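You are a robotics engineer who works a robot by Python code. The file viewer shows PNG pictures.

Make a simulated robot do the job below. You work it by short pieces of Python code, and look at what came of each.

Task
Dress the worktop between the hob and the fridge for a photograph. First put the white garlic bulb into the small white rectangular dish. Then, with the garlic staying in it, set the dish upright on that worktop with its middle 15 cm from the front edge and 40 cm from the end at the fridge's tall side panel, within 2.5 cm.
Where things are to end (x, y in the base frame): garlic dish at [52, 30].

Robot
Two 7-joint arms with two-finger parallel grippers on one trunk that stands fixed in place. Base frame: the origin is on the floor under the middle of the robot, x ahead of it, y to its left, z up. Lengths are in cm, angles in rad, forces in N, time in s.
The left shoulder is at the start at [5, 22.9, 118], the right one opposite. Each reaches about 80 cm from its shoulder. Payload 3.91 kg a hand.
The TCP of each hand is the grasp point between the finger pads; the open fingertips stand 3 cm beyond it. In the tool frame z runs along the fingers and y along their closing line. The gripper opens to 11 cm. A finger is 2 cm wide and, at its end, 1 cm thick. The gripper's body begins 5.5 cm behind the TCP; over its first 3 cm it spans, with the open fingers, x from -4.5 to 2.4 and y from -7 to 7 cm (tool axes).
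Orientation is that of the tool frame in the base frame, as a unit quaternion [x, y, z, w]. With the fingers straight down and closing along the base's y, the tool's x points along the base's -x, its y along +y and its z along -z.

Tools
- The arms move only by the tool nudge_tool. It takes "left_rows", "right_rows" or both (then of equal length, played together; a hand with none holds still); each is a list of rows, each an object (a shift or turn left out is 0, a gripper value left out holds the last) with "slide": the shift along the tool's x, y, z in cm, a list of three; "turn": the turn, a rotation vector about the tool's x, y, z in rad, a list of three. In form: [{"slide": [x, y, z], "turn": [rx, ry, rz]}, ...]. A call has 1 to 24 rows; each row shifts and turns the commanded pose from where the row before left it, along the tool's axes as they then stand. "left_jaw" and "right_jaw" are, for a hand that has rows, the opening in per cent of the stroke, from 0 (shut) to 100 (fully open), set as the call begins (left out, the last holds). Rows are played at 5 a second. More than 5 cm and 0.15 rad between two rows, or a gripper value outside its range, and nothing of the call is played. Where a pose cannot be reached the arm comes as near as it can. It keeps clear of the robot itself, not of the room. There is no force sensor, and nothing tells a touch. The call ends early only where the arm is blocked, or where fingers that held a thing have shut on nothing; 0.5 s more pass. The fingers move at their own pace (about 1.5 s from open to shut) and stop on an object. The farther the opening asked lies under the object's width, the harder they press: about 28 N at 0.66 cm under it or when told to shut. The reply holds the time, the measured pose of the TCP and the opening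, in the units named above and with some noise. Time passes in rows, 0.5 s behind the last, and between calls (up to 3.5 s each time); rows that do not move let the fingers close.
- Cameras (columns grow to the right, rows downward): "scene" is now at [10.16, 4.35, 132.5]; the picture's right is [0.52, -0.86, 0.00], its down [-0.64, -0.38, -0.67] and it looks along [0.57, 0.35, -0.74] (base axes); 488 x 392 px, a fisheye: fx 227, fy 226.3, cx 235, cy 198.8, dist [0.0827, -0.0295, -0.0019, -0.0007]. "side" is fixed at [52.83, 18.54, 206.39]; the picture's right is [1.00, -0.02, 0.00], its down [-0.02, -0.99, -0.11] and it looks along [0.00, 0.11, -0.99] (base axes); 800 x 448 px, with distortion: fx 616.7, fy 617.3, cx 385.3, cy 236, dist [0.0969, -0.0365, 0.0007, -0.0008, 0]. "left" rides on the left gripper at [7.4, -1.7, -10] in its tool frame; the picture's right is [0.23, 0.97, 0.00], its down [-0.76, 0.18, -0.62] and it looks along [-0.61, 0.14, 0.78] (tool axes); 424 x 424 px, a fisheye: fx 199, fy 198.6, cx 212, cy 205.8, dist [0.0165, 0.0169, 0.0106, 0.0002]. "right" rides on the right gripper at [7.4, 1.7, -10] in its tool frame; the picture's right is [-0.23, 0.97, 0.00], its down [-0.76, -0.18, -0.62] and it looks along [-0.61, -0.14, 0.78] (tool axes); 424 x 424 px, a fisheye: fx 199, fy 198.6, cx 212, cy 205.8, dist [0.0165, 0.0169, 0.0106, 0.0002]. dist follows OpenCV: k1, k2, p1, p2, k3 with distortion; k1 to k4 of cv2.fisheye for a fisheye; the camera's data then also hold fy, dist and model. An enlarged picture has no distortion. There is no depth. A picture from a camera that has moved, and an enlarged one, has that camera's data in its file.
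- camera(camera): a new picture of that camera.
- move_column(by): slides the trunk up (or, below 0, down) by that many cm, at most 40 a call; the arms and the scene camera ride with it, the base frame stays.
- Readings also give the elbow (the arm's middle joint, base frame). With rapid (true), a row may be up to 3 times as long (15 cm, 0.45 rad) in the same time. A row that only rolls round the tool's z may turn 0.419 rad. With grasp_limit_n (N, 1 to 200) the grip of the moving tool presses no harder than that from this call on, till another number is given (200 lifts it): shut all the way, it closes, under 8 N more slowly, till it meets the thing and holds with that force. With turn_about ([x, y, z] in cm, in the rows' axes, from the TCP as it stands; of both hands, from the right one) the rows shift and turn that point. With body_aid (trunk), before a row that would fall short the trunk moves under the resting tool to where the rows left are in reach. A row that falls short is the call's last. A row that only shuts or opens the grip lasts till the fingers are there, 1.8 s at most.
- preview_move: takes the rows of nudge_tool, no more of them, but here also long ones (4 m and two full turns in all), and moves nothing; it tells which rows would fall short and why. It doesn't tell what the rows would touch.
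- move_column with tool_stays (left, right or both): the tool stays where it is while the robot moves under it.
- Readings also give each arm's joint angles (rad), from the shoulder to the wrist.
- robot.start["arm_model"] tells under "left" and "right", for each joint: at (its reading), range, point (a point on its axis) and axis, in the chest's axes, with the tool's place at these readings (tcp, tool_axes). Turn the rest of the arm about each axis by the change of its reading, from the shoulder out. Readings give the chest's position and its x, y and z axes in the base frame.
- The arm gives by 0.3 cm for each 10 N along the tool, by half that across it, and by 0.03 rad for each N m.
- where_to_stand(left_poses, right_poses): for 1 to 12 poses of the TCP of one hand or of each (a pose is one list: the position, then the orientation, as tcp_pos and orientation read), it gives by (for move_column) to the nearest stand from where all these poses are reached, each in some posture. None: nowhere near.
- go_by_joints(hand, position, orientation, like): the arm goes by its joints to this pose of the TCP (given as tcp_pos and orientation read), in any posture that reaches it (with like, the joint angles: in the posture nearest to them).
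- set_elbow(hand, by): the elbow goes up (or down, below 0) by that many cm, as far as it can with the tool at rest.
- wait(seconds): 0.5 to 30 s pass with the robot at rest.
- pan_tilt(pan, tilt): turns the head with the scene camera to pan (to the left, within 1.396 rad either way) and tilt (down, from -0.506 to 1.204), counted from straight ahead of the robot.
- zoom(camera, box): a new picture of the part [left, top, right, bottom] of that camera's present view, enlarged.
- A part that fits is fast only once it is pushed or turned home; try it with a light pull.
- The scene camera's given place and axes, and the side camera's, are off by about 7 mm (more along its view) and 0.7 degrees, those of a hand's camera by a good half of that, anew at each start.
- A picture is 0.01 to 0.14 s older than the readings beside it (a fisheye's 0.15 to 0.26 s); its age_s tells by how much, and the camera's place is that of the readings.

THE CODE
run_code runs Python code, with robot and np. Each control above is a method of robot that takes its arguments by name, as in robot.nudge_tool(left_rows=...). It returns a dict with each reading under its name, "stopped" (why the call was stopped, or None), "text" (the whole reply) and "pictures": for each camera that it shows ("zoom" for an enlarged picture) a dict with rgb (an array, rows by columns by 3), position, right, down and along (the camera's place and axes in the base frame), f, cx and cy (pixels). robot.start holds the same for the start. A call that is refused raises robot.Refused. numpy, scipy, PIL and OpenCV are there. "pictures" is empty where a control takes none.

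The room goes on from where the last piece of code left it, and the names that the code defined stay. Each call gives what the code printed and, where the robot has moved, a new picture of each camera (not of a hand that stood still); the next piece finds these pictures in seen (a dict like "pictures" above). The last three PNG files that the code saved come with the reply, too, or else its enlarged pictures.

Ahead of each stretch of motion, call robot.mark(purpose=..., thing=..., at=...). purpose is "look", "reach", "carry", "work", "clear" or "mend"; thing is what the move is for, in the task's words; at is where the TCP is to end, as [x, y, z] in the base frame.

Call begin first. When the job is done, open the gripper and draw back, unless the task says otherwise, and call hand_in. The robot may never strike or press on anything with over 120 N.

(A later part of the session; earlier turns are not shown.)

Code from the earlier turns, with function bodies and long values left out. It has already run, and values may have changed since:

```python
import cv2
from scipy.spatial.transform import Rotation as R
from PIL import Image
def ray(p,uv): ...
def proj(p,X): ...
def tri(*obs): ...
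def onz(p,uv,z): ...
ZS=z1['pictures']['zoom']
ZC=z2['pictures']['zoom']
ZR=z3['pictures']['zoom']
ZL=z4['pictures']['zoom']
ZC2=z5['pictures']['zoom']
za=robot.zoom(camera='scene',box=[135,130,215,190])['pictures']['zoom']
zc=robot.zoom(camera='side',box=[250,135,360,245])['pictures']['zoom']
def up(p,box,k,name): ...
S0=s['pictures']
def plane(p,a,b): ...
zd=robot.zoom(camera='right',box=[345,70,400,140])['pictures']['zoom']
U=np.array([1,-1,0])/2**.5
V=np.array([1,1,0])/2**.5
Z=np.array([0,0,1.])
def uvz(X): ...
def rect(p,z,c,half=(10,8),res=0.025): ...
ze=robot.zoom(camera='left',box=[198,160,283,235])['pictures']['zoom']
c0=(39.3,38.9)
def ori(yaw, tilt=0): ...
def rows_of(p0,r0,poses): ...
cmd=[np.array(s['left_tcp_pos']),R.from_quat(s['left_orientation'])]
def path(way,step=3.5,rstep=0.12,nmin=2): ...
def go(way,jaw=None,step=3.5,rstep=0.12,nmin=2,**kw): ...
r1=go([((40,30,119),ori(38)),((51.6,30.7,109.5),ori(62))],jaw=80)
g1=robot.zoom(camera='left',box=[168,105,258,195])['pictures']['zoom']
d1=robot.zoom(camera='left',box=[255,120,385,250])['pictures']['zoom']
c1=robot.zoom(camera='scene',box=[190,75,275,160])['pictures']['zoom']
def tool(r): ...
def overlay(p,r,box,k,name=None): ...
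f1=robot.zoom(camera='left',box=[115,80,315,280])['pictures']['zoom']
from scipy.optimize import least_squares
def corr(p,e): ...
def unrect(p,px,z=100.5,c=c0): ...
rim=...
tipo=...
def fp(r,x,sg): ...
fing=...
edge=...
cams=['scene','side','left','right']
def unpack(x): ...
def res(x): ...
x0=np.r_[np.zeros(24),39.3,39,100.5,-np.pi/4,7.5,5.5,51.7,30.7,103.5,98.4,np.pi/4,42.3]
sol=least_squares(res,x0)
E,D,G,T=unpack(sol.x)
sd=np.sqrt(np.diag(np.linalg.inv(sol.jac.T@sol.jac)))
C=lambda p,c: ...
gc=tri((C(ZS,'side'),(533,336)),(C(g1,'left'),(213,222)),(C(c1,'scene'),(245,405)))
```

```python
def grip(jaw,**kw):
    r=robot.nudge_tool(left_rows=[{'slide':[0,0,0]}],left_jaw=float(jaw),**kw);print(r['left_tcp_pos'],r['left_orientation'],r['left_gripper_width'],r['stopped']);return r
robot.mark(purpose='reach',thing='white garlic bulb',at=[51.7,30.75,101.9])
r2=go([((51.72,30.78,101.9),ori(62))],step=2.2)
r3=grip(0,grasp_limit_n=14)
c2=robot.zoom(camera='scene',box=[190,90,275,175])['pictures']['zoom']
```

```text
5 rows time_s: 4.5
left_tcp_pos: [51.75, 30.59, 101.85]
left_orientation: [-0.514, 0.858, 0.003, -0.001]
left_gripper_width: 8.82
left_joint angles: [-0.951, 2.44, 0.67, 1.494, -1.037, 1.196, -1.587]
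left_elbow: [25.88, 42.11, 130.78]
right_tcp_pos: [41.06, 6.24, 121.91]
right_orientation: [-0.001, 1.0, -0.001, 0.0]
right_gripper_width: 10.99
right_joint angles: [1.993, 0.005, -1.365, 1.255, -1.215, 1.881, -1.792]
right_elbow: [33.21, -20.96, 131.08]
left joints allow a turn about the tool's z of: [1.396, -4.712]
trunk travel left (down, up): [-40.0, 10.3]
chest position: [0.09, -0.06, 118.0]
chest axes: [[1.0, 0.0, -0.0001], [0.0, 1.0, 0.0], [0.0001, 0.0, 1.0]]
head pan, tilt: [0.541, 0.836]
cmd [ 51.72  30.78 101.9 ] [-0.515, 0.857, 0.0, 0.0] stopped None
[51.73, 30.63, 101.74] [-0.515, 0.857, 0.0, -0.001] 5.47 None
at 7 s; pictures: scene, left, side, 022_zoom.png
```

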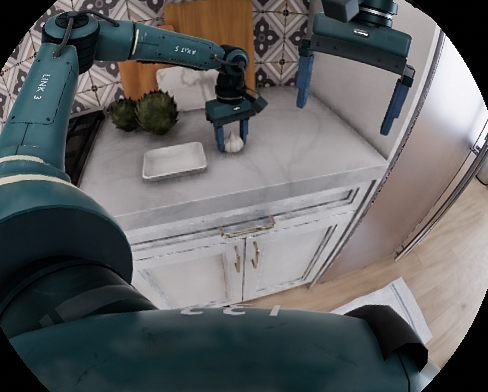

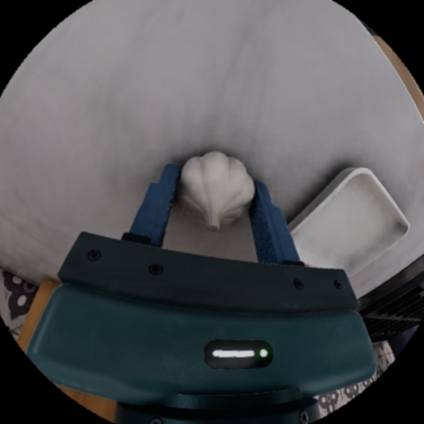

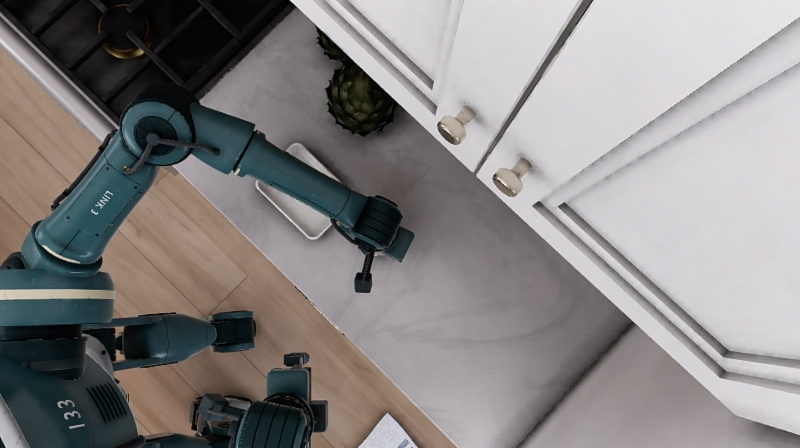

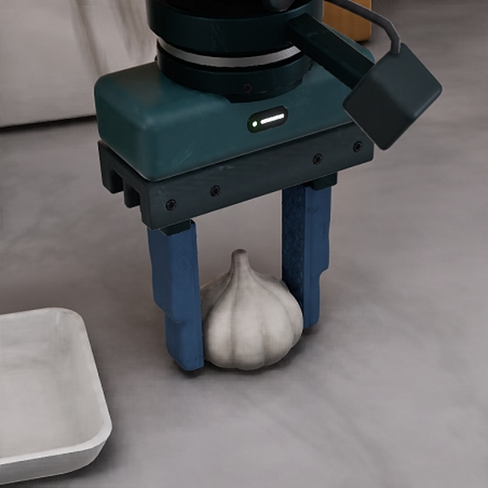

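```python
robot.mark(purpose='carry',thing='white garlic bulb',at=[39.3,39.6,102.4])
r4=go([((51.0,31.3,106.2),ori(63)),((45.5,35.2,108),ori(72)),((39.7,39.3,106.2),ori(81)),((39.3,39.62,102.4),ori(82))],step=2.2)
c3=robot.zoom(camera='scene',box=[132,110,217,195])['pictures']['zoom']
l3=robot.zoom(camera='left',box=[105,80,335,290])['pictures']['zoom']
```

```text
13 rows time_s: 8.6
left_tcp_pos: [45.29, 35.37, 107.89]
left_orientation: [-0.589, 0.808, 0.0, 0.002]
left_gripper_width: 3.2
left_joint angles: [-0.641, 2.22, 0.572, 1.712, -1.084, 1.346, -1.415]
left_elbow: [18.34, 46.71, 132.67]
right_tcp_pos: [41.03, 6.26, 121.92]
right_orientation: [-0.001, 1.0, -0.001, 0.0]
right_gripper_width: 10.99
right_joint angles: [1.993, 0.003, -1.365, 1.253, -1.215, 1.881, -1.792]
right_elbow: [33.4, -20.99, 131.09]
left joints allow a turn about the tool's z of: [1.571, -4.538]
trunk travel left (down, up): [-39.9, 10.4]
chest position: [0.06, -0.05, 117.95]
chest axes: [[1.0, 0.0, 0.0002], [0.0, 1.0, -0.0001], [-0.0002, 0.0001, 1.0]]
head pan, tilt: [0.541, 0.836]
stopped in row 7 (left hand): the held thing left the tool; the commanded pose is now the measured one
cmd [ 39.3   39.62 102.4 ] [-0.656, 0.755, 0.0, 0.0] stopped stopped in row 7 (left hand): the held thing left the tool; the commanded pose is now the measured one
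at 9 s; pictures: scene, left, side, 025_zoom.png, 026_zoom.png
```

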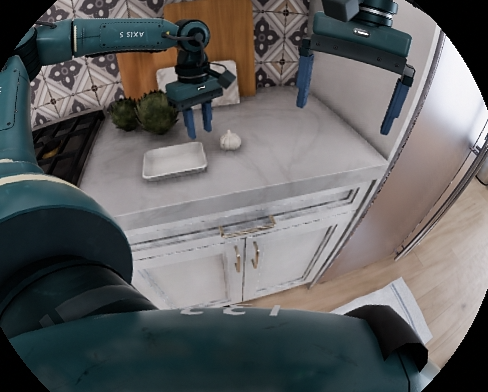

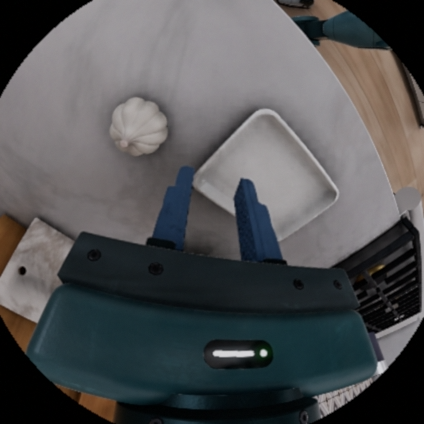

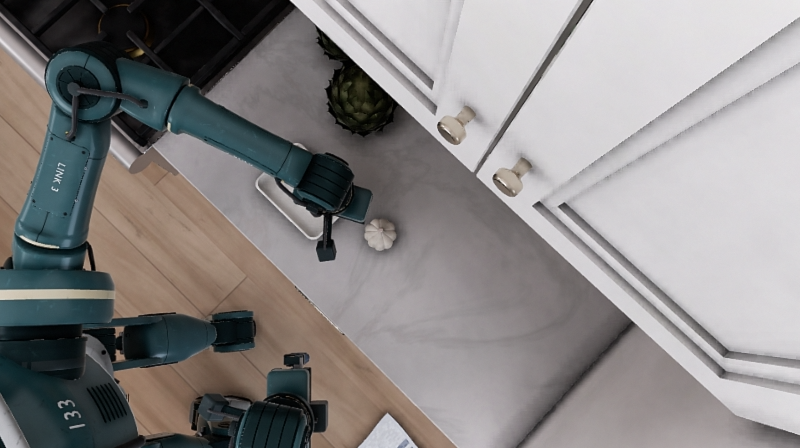

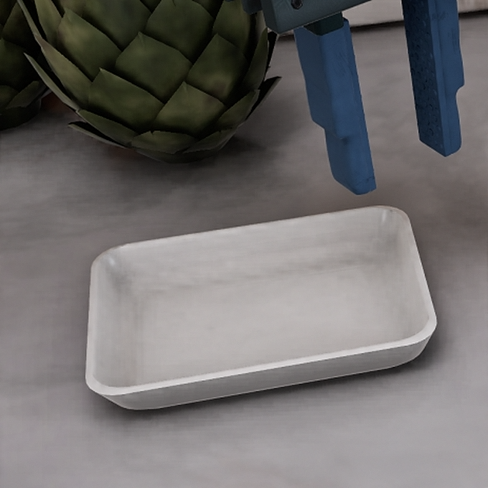

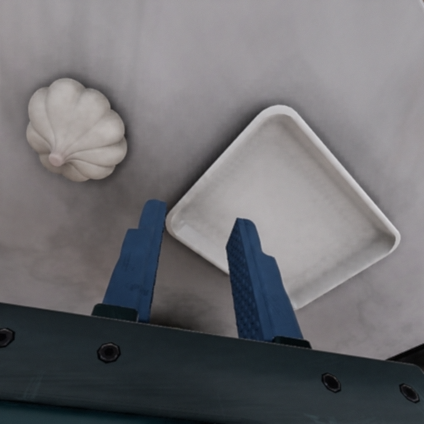

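```python
cmd[0],cmd[1]=np.array(r4['left_tcp_pos']),R.from_quat(r4['left_orientation'])
print(r3['text']);print(r3['pictures'].keys())
q=robot.zoom(camera='left',box=[95,82,183,170]);g2=q['pictures']['zoom'];print(q['text'])
s2=robot.zoom(camera='side',box=[345,200,415,270])['pictures']['zoom']
c4=robot.zoom(camera='scene',box=[205,115,260,165])['pictures']['zoom']
def sq(p,n=520,box=None):
    im=Image.fromarray(np.asarray(p['rgb']).astype(np.uint8))
    if box: im=im.crop(box)
    return np.array(im.resize((n,n),Image.BICUBIC))
Image.fromarray(np.hstack([sq(g2,488),sq(s2,488,(176,0,624,448)),sq(c4,488)])).save('a.png')
def overlay2(p,r,box,k):
    t,Q,w=tool(r)
    im=np.array(Image.fromarray(np.asarray(p['rgb']).astype(np.uint8)).crop(box).resize(((box[2]-box[0])*k,(box[3]-box[1])*k),Image.BICUBIC))
    f=lambda X:tuple(int(a) for a in (proj(p,t+Q.apply(X))[0]-box[:2]+.5)*k)
    for sg in (1,-1):
        for z in (3,2,1): cv2.line(im,f([-1,sg*w/2,z]),f([1,sg*w/2,z]),(255,0,0),1)
    for z in (3,2,1): cv2.line(im,f([0,-w/2,z]),f([0,w/2,z]),(255,255,0),1)
    return im
Image.fromarray(overlay2(C(c2,'scene'),r3,(140,220,350,400),4)).save('b.png')
if 'left' in r3['pictures']: Image.fromarray(overlay2(C(r3['pictures']['left'],'left'),r3,(140,130,300,260),6)).save('c.png')
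```

```text
time_s: 6.5
left_tcp_pos: [51.73, 30.63, 101.74]
left_orientation: [-0.515, 0.857, 0.0, -0.001]
left_gripper_width: 5.47
left_joint angles: [-0.948, 2.435, 0.67, 1.497, -1.037, 1.194, -1.587]
left_elbow: [25.6, 41.9, 130.9]
right_tcp_pos: [41.05, 6.24, 121.91]
right_orientation: [-0.001, 1.0, 0.0, 0.0]
right_gripper_width: 10.99
right_joint angles: [1.993, 0.005, -1.365, 1.255, -1.215, 1.881, -1.792]
right_elbow: [33.21, -20.96, 131.08]
left joints allow a turn about the tool's z of: [1.396, -4.712]
trunk travel left (down, up): [-40.0, 10.3]
chest position: [0.08, -0.06, 118.0]
chest axes: [[1.0, 0.0, 0.0], [0.0, 1.0, 0.0], [0.0, 0.0, 1.0]]
head pan, tilt: [0.541, 0.836]
dict_keys([])
3.42 times; it has an f, cx and cy of its own
at 10 s; pictures: a.png, b.png
```

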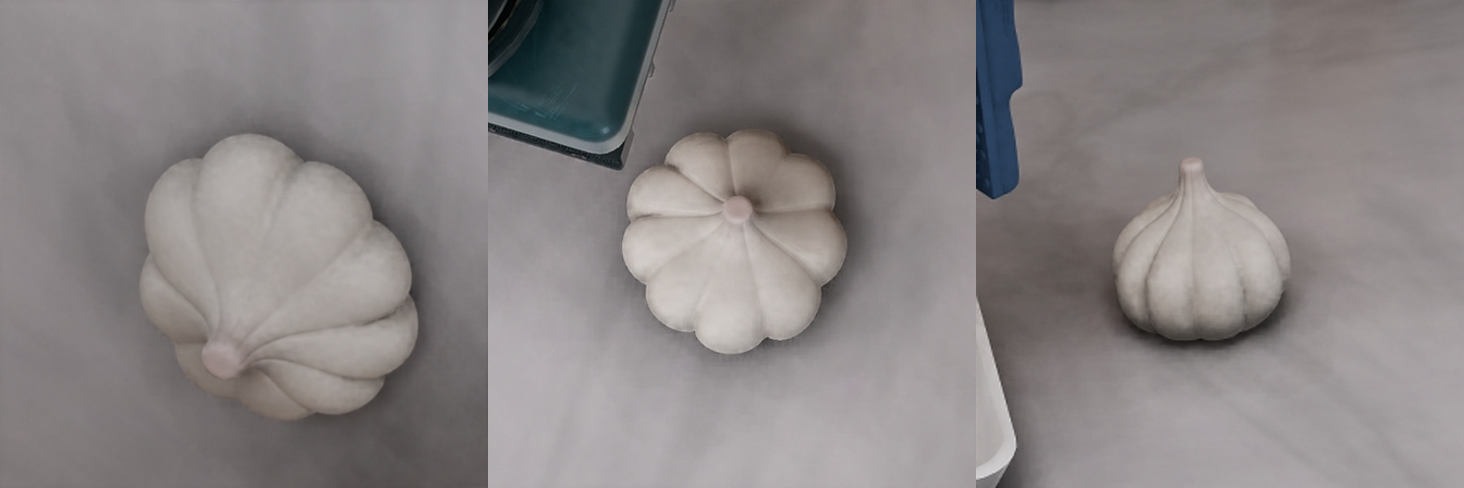

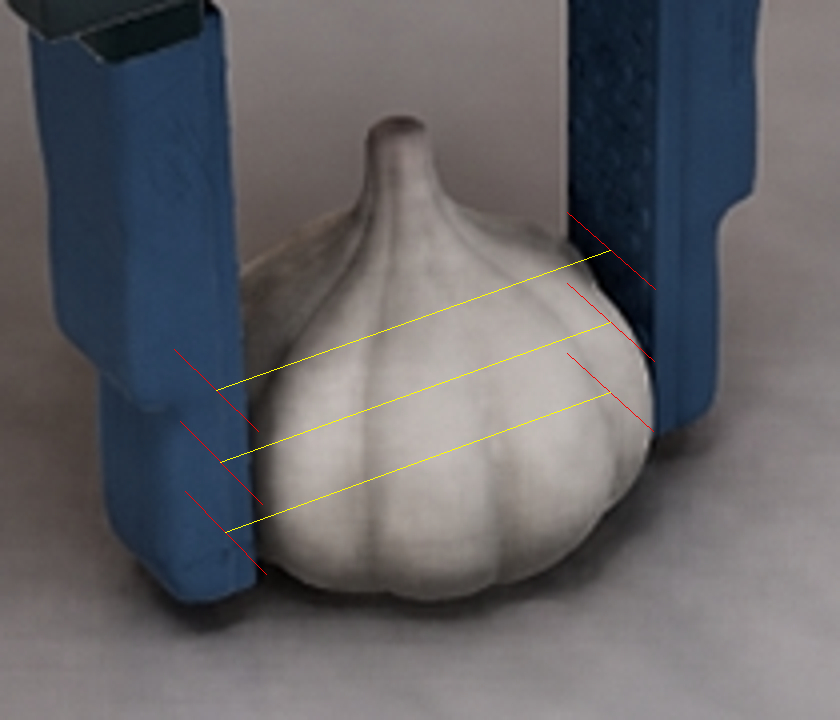

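```python
k=424/488
tip=tri((C(g2,'left'),(220*k,360*k)),(C(s2,'side'),(176+(738-488)*448/488,209*448/488)),(C(c4,'scene'),(1191-976,162)));print('tip',tip)
print('centre',onz(C(s2,'side'),(176+(735-488)*448/488,240*448/488),99.7), 'before',onz(C(ZS,'side'),(533,336),99.7))
def rectxy(p,z,c,half=4,res=0.0125):
    us=np.arange(-half,half,res);vs=np.arange(half,-half,-res)
    Gd=np.array([c[0],c[1],z])+us[None,:,None]*np.array([1,0,0])+vs[:,None,None]*np.array([0,1,0])
    q=proj(p,Gd.reshape(-1,3)).reshape(len(vs),len(us),2).astype(np.float32)
    return cv2.remap(np.asarray(p['rgb']).astype(np.uint8),q[...,0],q[...,1],cv2.INTER_CUBIC)
def pads(im,c,t,Q,w,half=4,res=.0125):
    f=lambda X:(int((X[0]-c[0]+half)/res),int((half-(X[1]-c[1]))/res))
    for sg in(1,-1): cv2.line(im,f(t+Q.apply([-1,sg*w/2,2])),f(t+Q.apply([1,sg*w/2,2])),(255,0,0),2)
    return im
cc=(51.9,31)
a=pads(rectxy(C(ZS,'side'),99.7,cc),cc,*tool(r3));b=pads(rectxy(C(s2,'side'),99.7,cc),cc,np.array([52.1,31.2,101.3]),ori(43),5.5)
a2=pads(rectxy(C(g1,'left'),99.7,cc),cc,*tool(r3));b2=pads(rectxy(C(g2,'left'),99.7,cc),cc,np.array([52.1,31.2,101.3]),ori(43),5.5)
Image.fromarray(np.vstack([np.hstack([a,b]),np.hstack([a2,b2])])).save('a.png')
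```

```text
tip (array([ 52.22,  31.86, 103.05]), [0.08, 0.04, 0.04])
centre [52.15 31.54 99.7 ] before [51.67 30.56 99.7 ]
at 10 s; pictures: a.png
```

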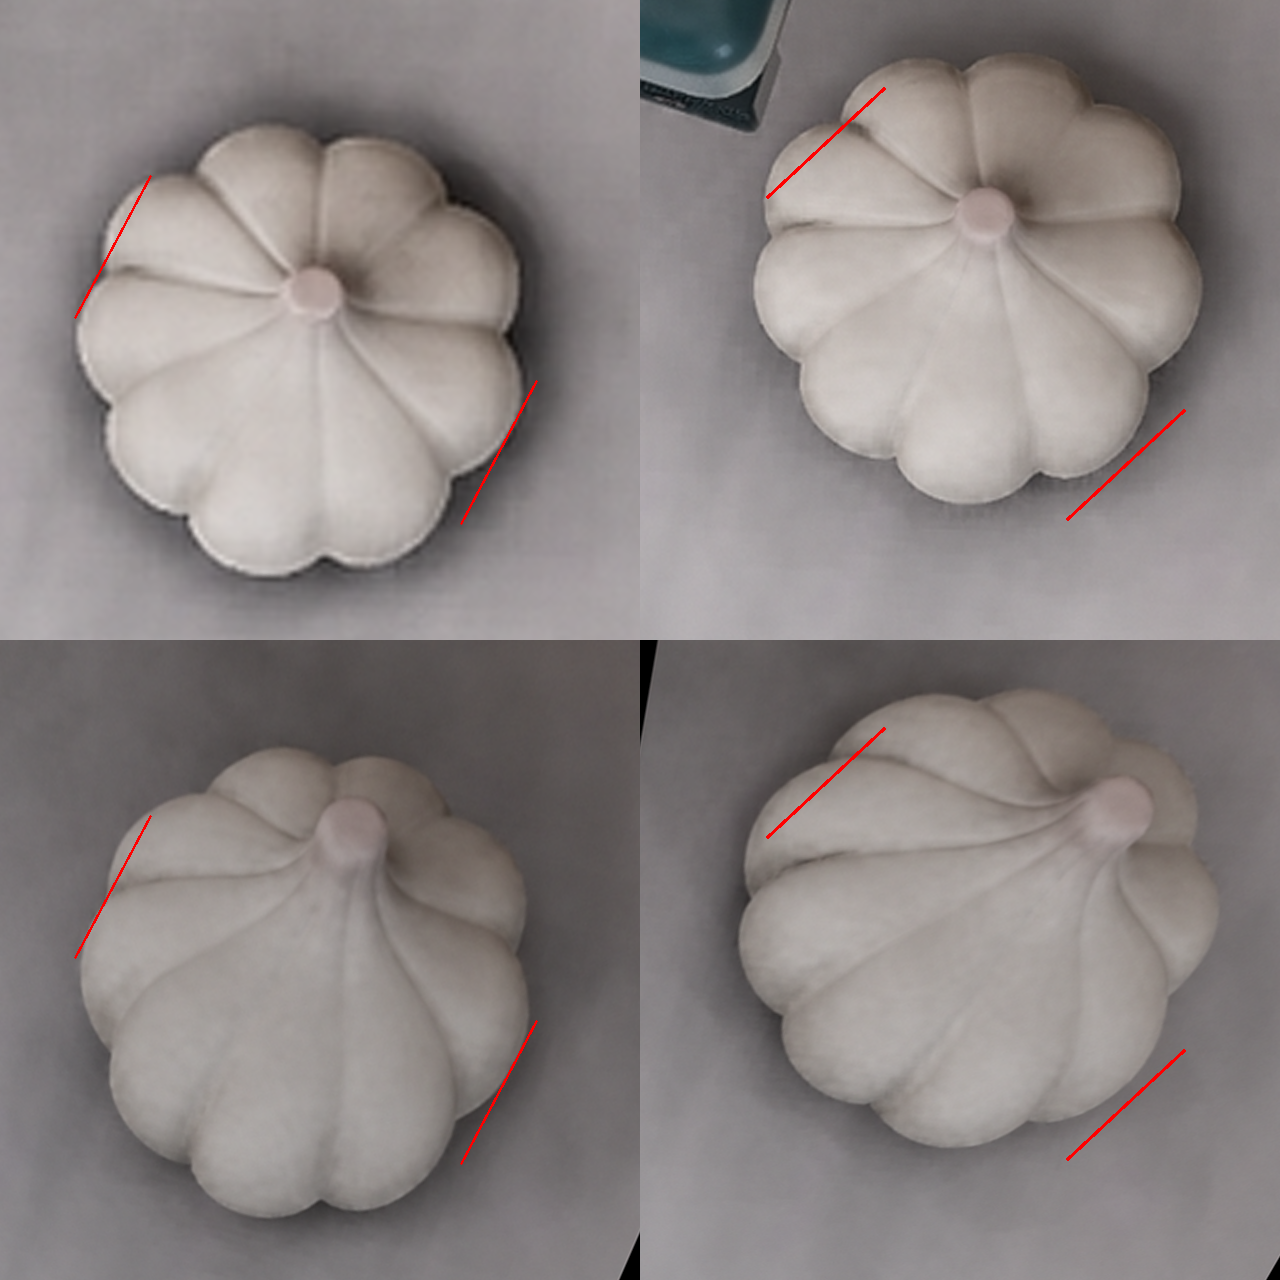

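```python
def go(way,jaw=None,step=3.5,rstep=0.12,nmin=2,**kw):
    ps=path(way,step,rstep,nmin);rows=rows_of(*cmd,ps)
    if jaw is not None: kw['left_jaw']=float(jaw)
    r=robot.nudge_tool(left_rows=rows,**kw)
    if r['stopped']: cmd[0],cmd[1]=tool(r)[:2];print(r['text'])
    else: cmd[0],cmd[1]=ps[-1]
    print(len(rows),'rows t',r['time_s'],r['left_tcp_pos'],r['left_orientation'],'w',r['left_gripper_width'],r['left_joint angles']);print('cmd',cmd[0],np.round(cmd[1].as_quat(),3).tolist(),'stopped',r['stopped'])
    return r
robot.mark(purpose='mend',thing='white garlic bulb',at=[52.13,31.6,101.4])
r5=go([((51.7,31.95,107.2),ori(47)),((52.13,31.65,101.45),ori(44))],jaw=76,step=2.2,grasp_limit_n=200)
c5=robot.zoom(camera='scene',box=[195,105,265,165])['pictures']['zoom']
g5=robot.zoom(camera='left',box=[130,110,310,270])['pictures']['zoom']
Image.fromarray(overlay2(C(c5,'scene'),r5,(0,0,488,488),2)).save('a.png')
Image.fromarray(overlay2(C(g5,'left'),r5,(0,0,424,424),2)).save('b.png')
```

```text
8 rows t 11.8 [52.0, 31.63, 101.32] [-0.376, 0.927, 0.001, -0.003] w 8.33 [-0.979, 2.419, 0.695, 1.464, -1.054, 1.213, -1.922]
cmd [ 52.13  31.65 101.45] [-0.375, 0.927, 0.0, 0.0] stopped None
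at 12 s; pictures: scene, left, side, a.png, b.png
```

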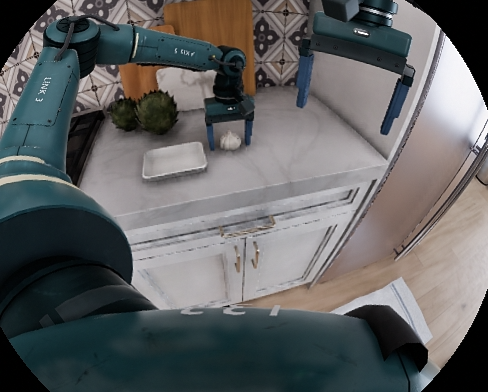

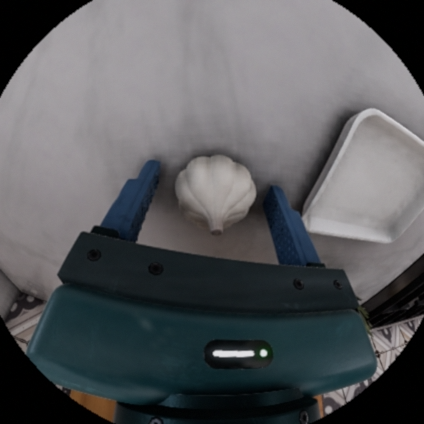

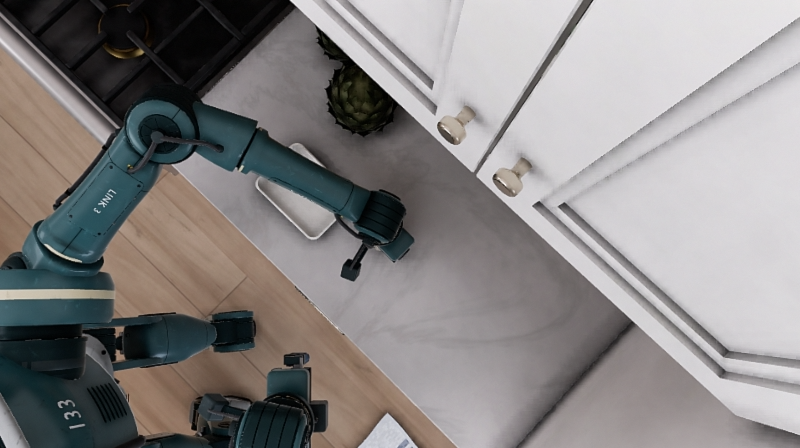

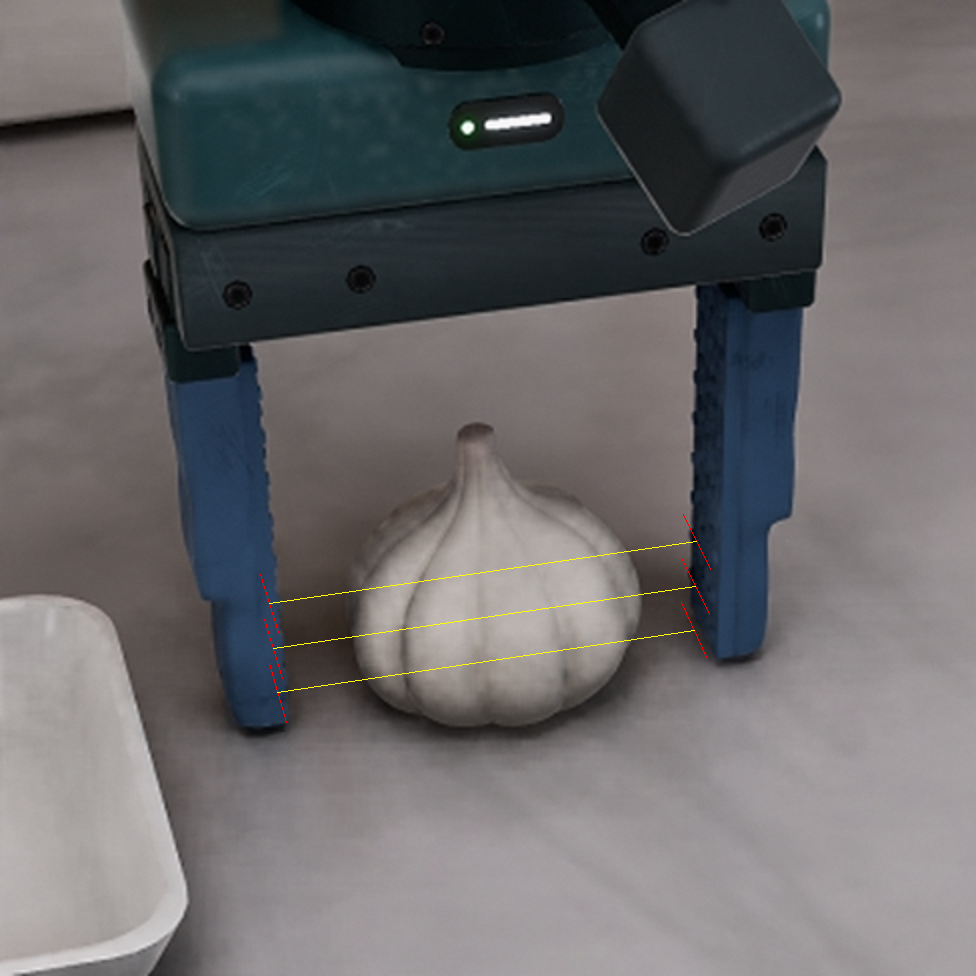

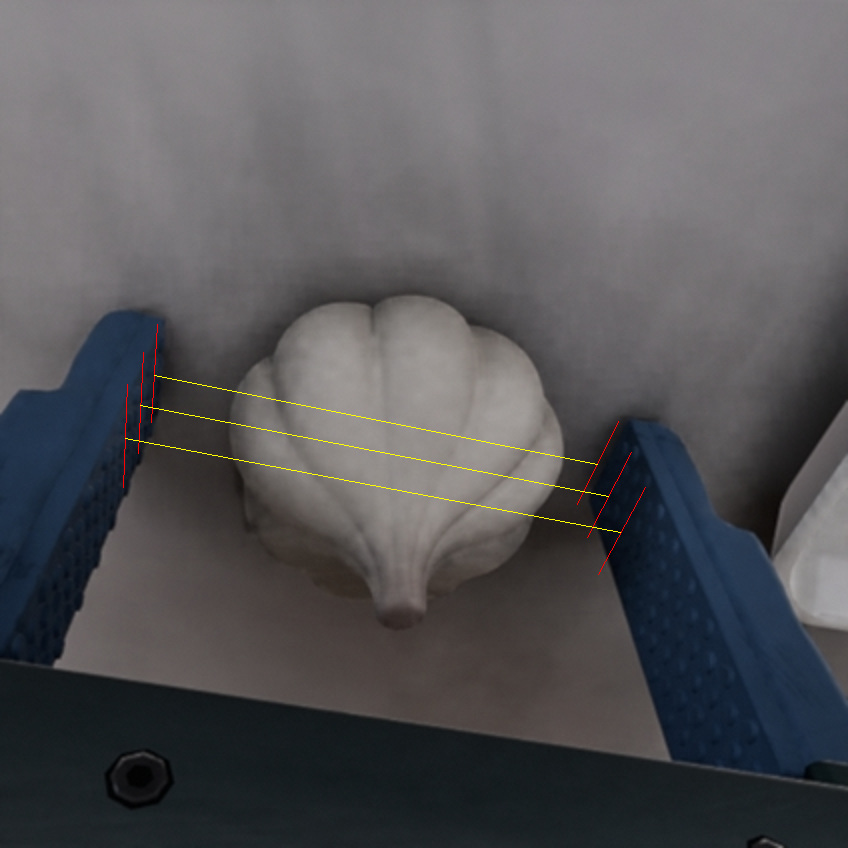

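```python
r6=grip(38)
c6=robot.zoom(camera='scene',box=[195,105,265,165])['pictures']['zoom']
g6=robot.zoom(camera='left',box=[130,110,310,270])['pictures']['zoom']
```

```text
[52.04, 31.66, 101.32] [-0.376, 0.926, 0.0, -0.001] 5.42 None
at 13 s; pictures: scene, left, side, 036_zoom.png, 037_zoom.png
```

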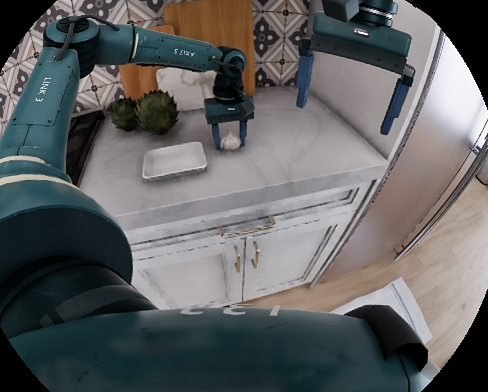

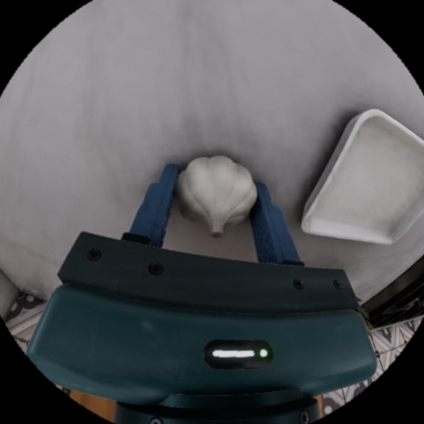

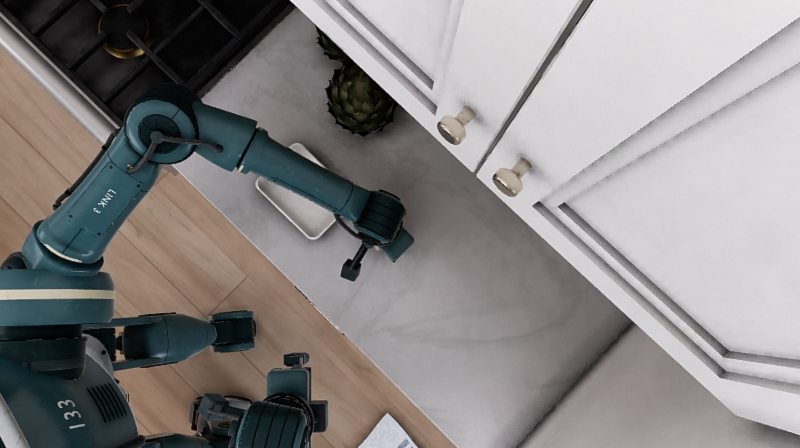

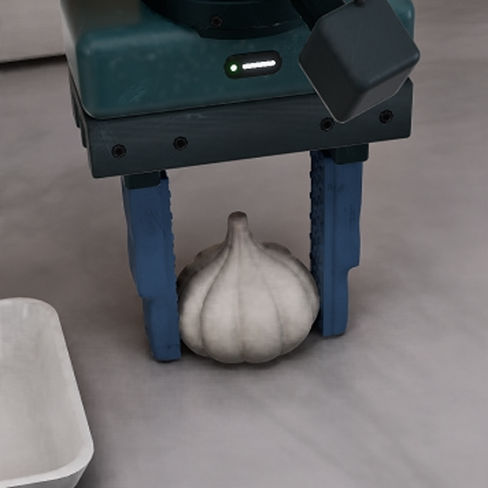

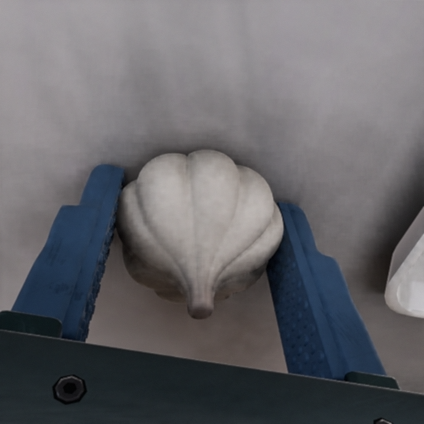

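```python
robot.mark(purpose='carry',thing='white garlic bulb',at=[39.3,39.6,102.0])
r7=go([((51.7,31.95,105.2),ori(45))],step=1.3)
c7=robot.zoom(camera='scene',box=[195,95,265,160])['pictures']['zoom']
g7=robot.zoom(camera='left',box=[130,110,310,270])['pictures']['zoom']
```

```text
4 rows t 13.7 [51.68, 32.02, 105.14] [-0.385, 0.923, 0.0, 0.0] w 5.42 [-0.897, 2.405, 0.696, 1.471, -1.031, 1.283, -1.915]
cmd [ 51.7   31.95 105.2 ] [-0.383, 0.924, 0.0, 0.0] stopped None
at 14 s; pictures: scene, left, side, 040_zoom.png, 041_zoom.png
```

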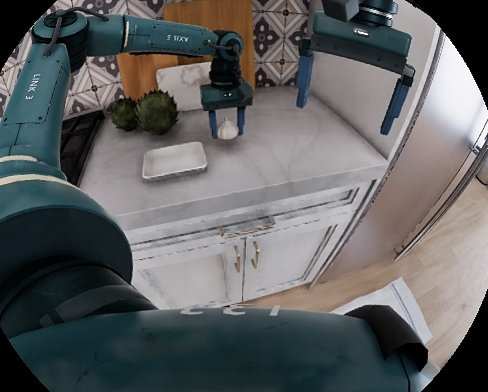

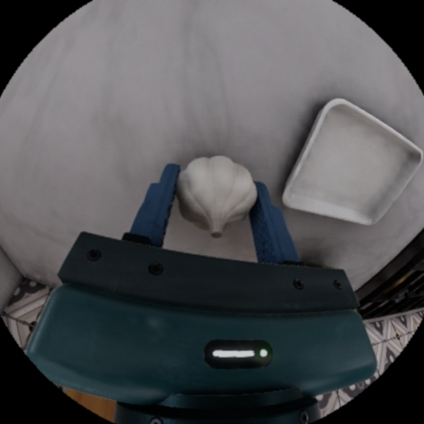

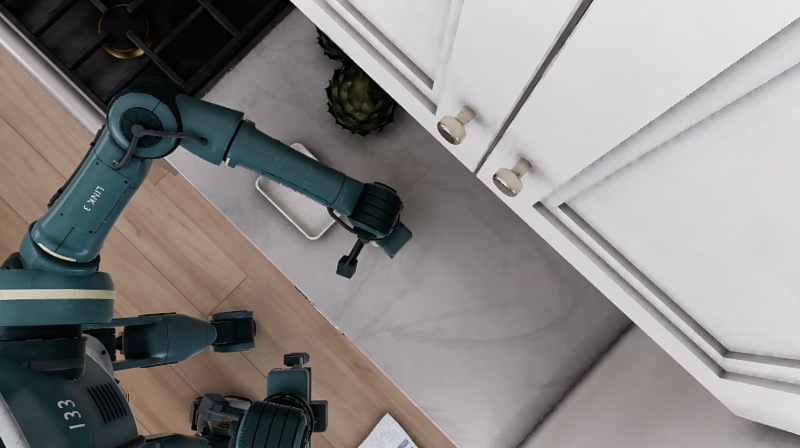

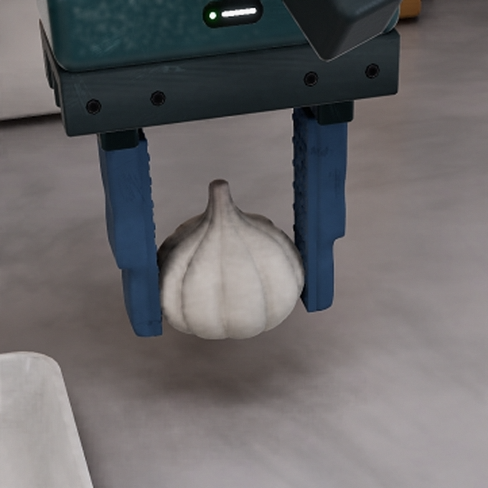

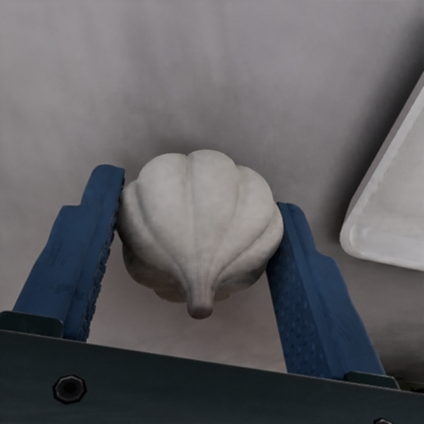

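```python
robot.mark(purpose='carry',thing='white garlic bulb',at=[39.3,39.5,101.95])
r8=go([((45.5,35.7,105.9),ori(56)),((39.8,39.2,105.0),ori(67)),((39.3,39.5,101.95),ori(68))],step=1.9)
c8=robot.zoom(camera='scene',box=[135,115,215,190])['pictures']['zoom']
g8=robot.zoom(camera='left',box=[130,110,310,270])['pictures']['zoom']
```

```text
11 rows t 16.6 [39.22, 39.57, 101.89] [-0.561, 0.828, 0.001, -0.001] w 5.42 [-0.511, 1.937, 0.401, 1.927, -1.314, 1.337, -1.461]
cmd [ 39.3   39.5  101.95] [-0.559, 0.829, 0.0, 0.0] stopped None
at 17 s; pictures: scene, left, side, 044_zoom.png, 045_zoom.png
```

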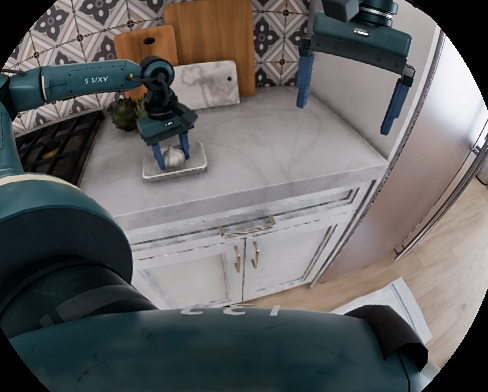

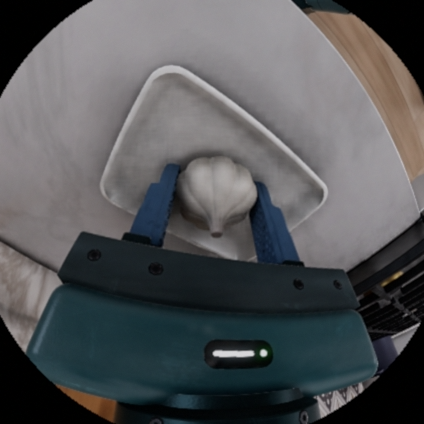

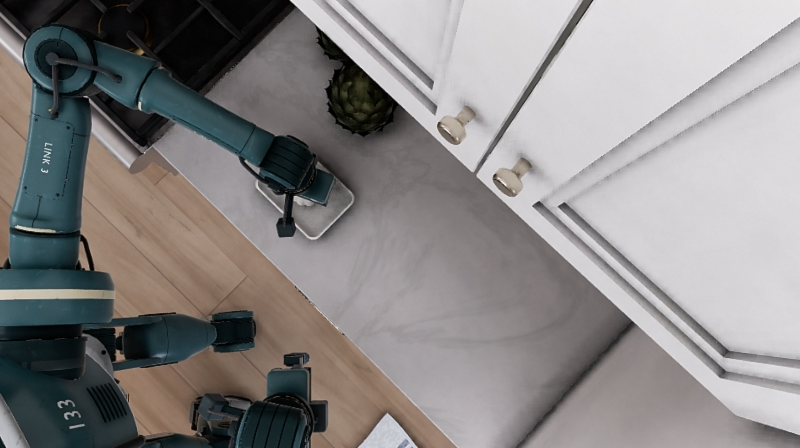

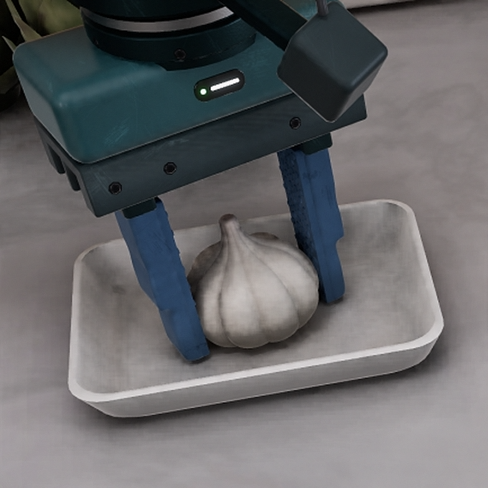

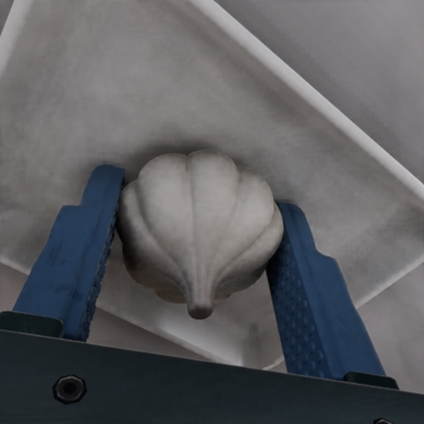

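```python
d8=robot.zoom(camera='left',box=[95,55,335,275])['pictures']['zoom']
robot.mark(purpose='clear',thing='white garlic bulb',at=[39.0,39.2,107.6])
r9=grip(66)
c9=robot.zoom(camera='scene',box=[135,115,215,190])['pictures']['zoom']
r10=go([((39.05,39.25,107.6),ori(78))],step=2.4)
d10=robot.zoom(camera='left',box=[115,65,315,245])['pictures']['zoom']
c10=robot.zoom(camera='scene',box=[135,115,215,190])['pictures']['zoom']
cD=tuple(D[:2])
ims=[rect(p,D[2],cD) for p in (C(d8,'left'),C(d10,'left'),C(l3,'left'),C(c10,'scene'))]
Image.fromarray(np.vstack([np.hstack(ims[:2]),np.hstack(ims[2:])])).save('a.png')
Image.fromarray(np.hstack([sq(c8,488),sq(c9,488),sq(c10,488)])).save('b.png')
```

```text
[39.22, 39.57, 101.88] [-0.561, 0.828, 0.001, -0.001] 7.22 None
3 rows t 18.3 [39.03, 39.17, 107.42] [-0.629, 0.777, -0.001, 0.001] w 7.22 [-0.398, 1.951, 0.45, 1.906, -1.234, 1.478, -1.302]
cmd [ 39.05  39.25 107.6 ] [-0.629, 0.777, 0.0, 0.0] stopped None
at 18 s; pictures: scene, left, side, a.png, b.png
```

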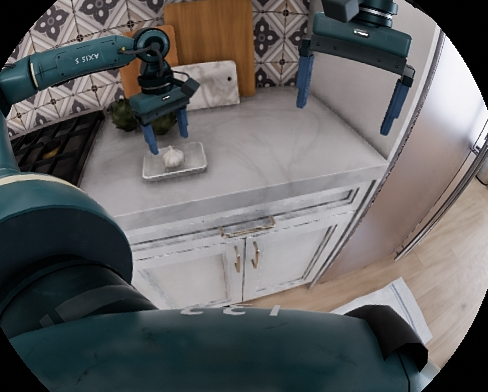

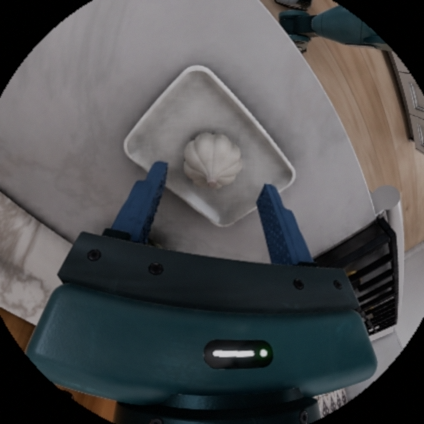

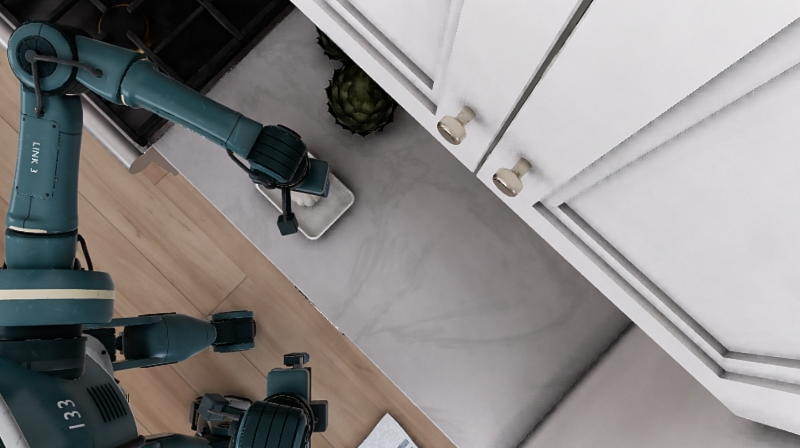

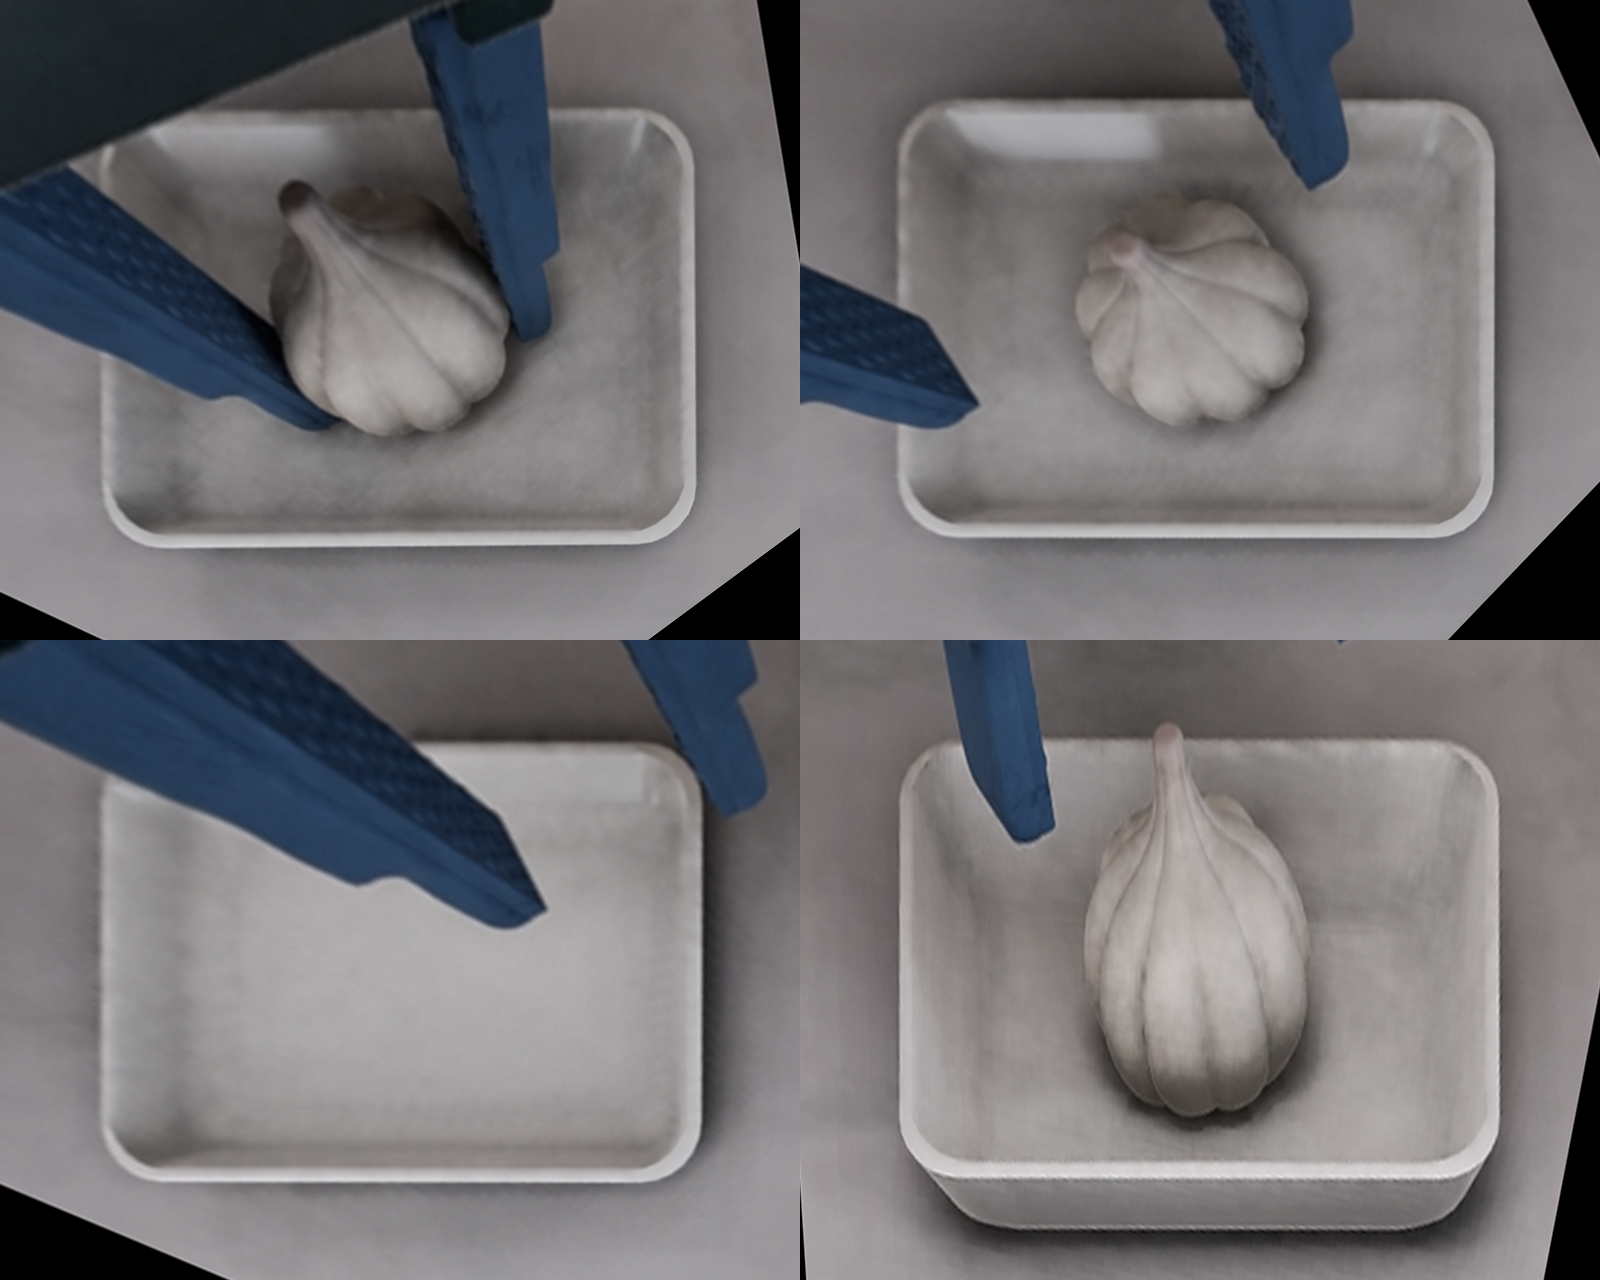

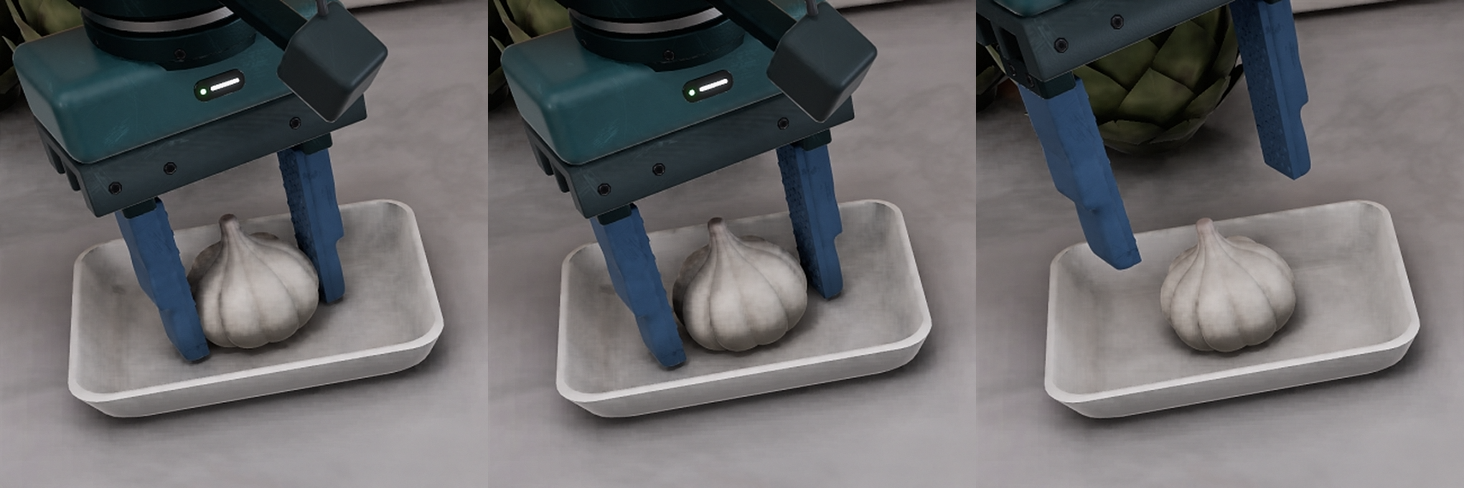

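```python
TILT=24
Qg=ori(135,TILT);dz=Qg.apply([0,0,1])
Dc=np.array([D[0],D[1],0])
rimp=Dc-5.36*V+100.08*Z-0.05*U
Pg=rimp-1.7*dz+np.array([0.05,0,0.08])
print(Pg)
robot.mark(purpose='reach',thing='small white rectangular dish',at=[float(x) for x in Pg])
r11=go([(Dc-4.2*V+107.6*Z,ori(110,12)),(Pg-2.2*dz,Qg)],jaw=16.5,step=2.2,rstep=0.125)
c11=robot.zoom(camera='scene',box=[130,120,215,195])['pictures']['zoom']
g11=robot.zoom(camera='left',box=[130,110,300,270])['pictures']['zoom']
Image.fromarray(overlay2(C(c11,'scene'),r11,(0,0,488,488),2)).save('a.png')
im=overlay2(C(g11,'left'),r11,(0,0,424,424),2)
t,Q,w=tool(r11)
for zz in (3.9,):
    a,b=(proj(C(g11,'left'),np.array([t+Q.apply([-5,0,zz]),t+Q.apply([6,0,zz])]))*2+1).astype(int);cv2.line(im,tuple(map(int,a)),tuple(map(int,b)),(0,255,0),1)
Image.fromarray(im).save('b.png')
Image.fromarray(rect(C(g11,'left'),100.08,cD)).save('c.png')
```

```text
[ 34.86  35.09 101.71]
11 rows t 21.0 [34.13, 34.4, 103.59] [0.904, -0.373, 0.081, -0.191] w 1.86 [-0.295, 1.948, 0.309, 2.445, -1.759, 1.382, 0.271]
cmd [ 34.23  34.46 103.72] [-0.904, 0.374, -0.08, 0.192] stopped None
at 21 s; pictures: scene, left, side, a.png, b.png, c.png
```

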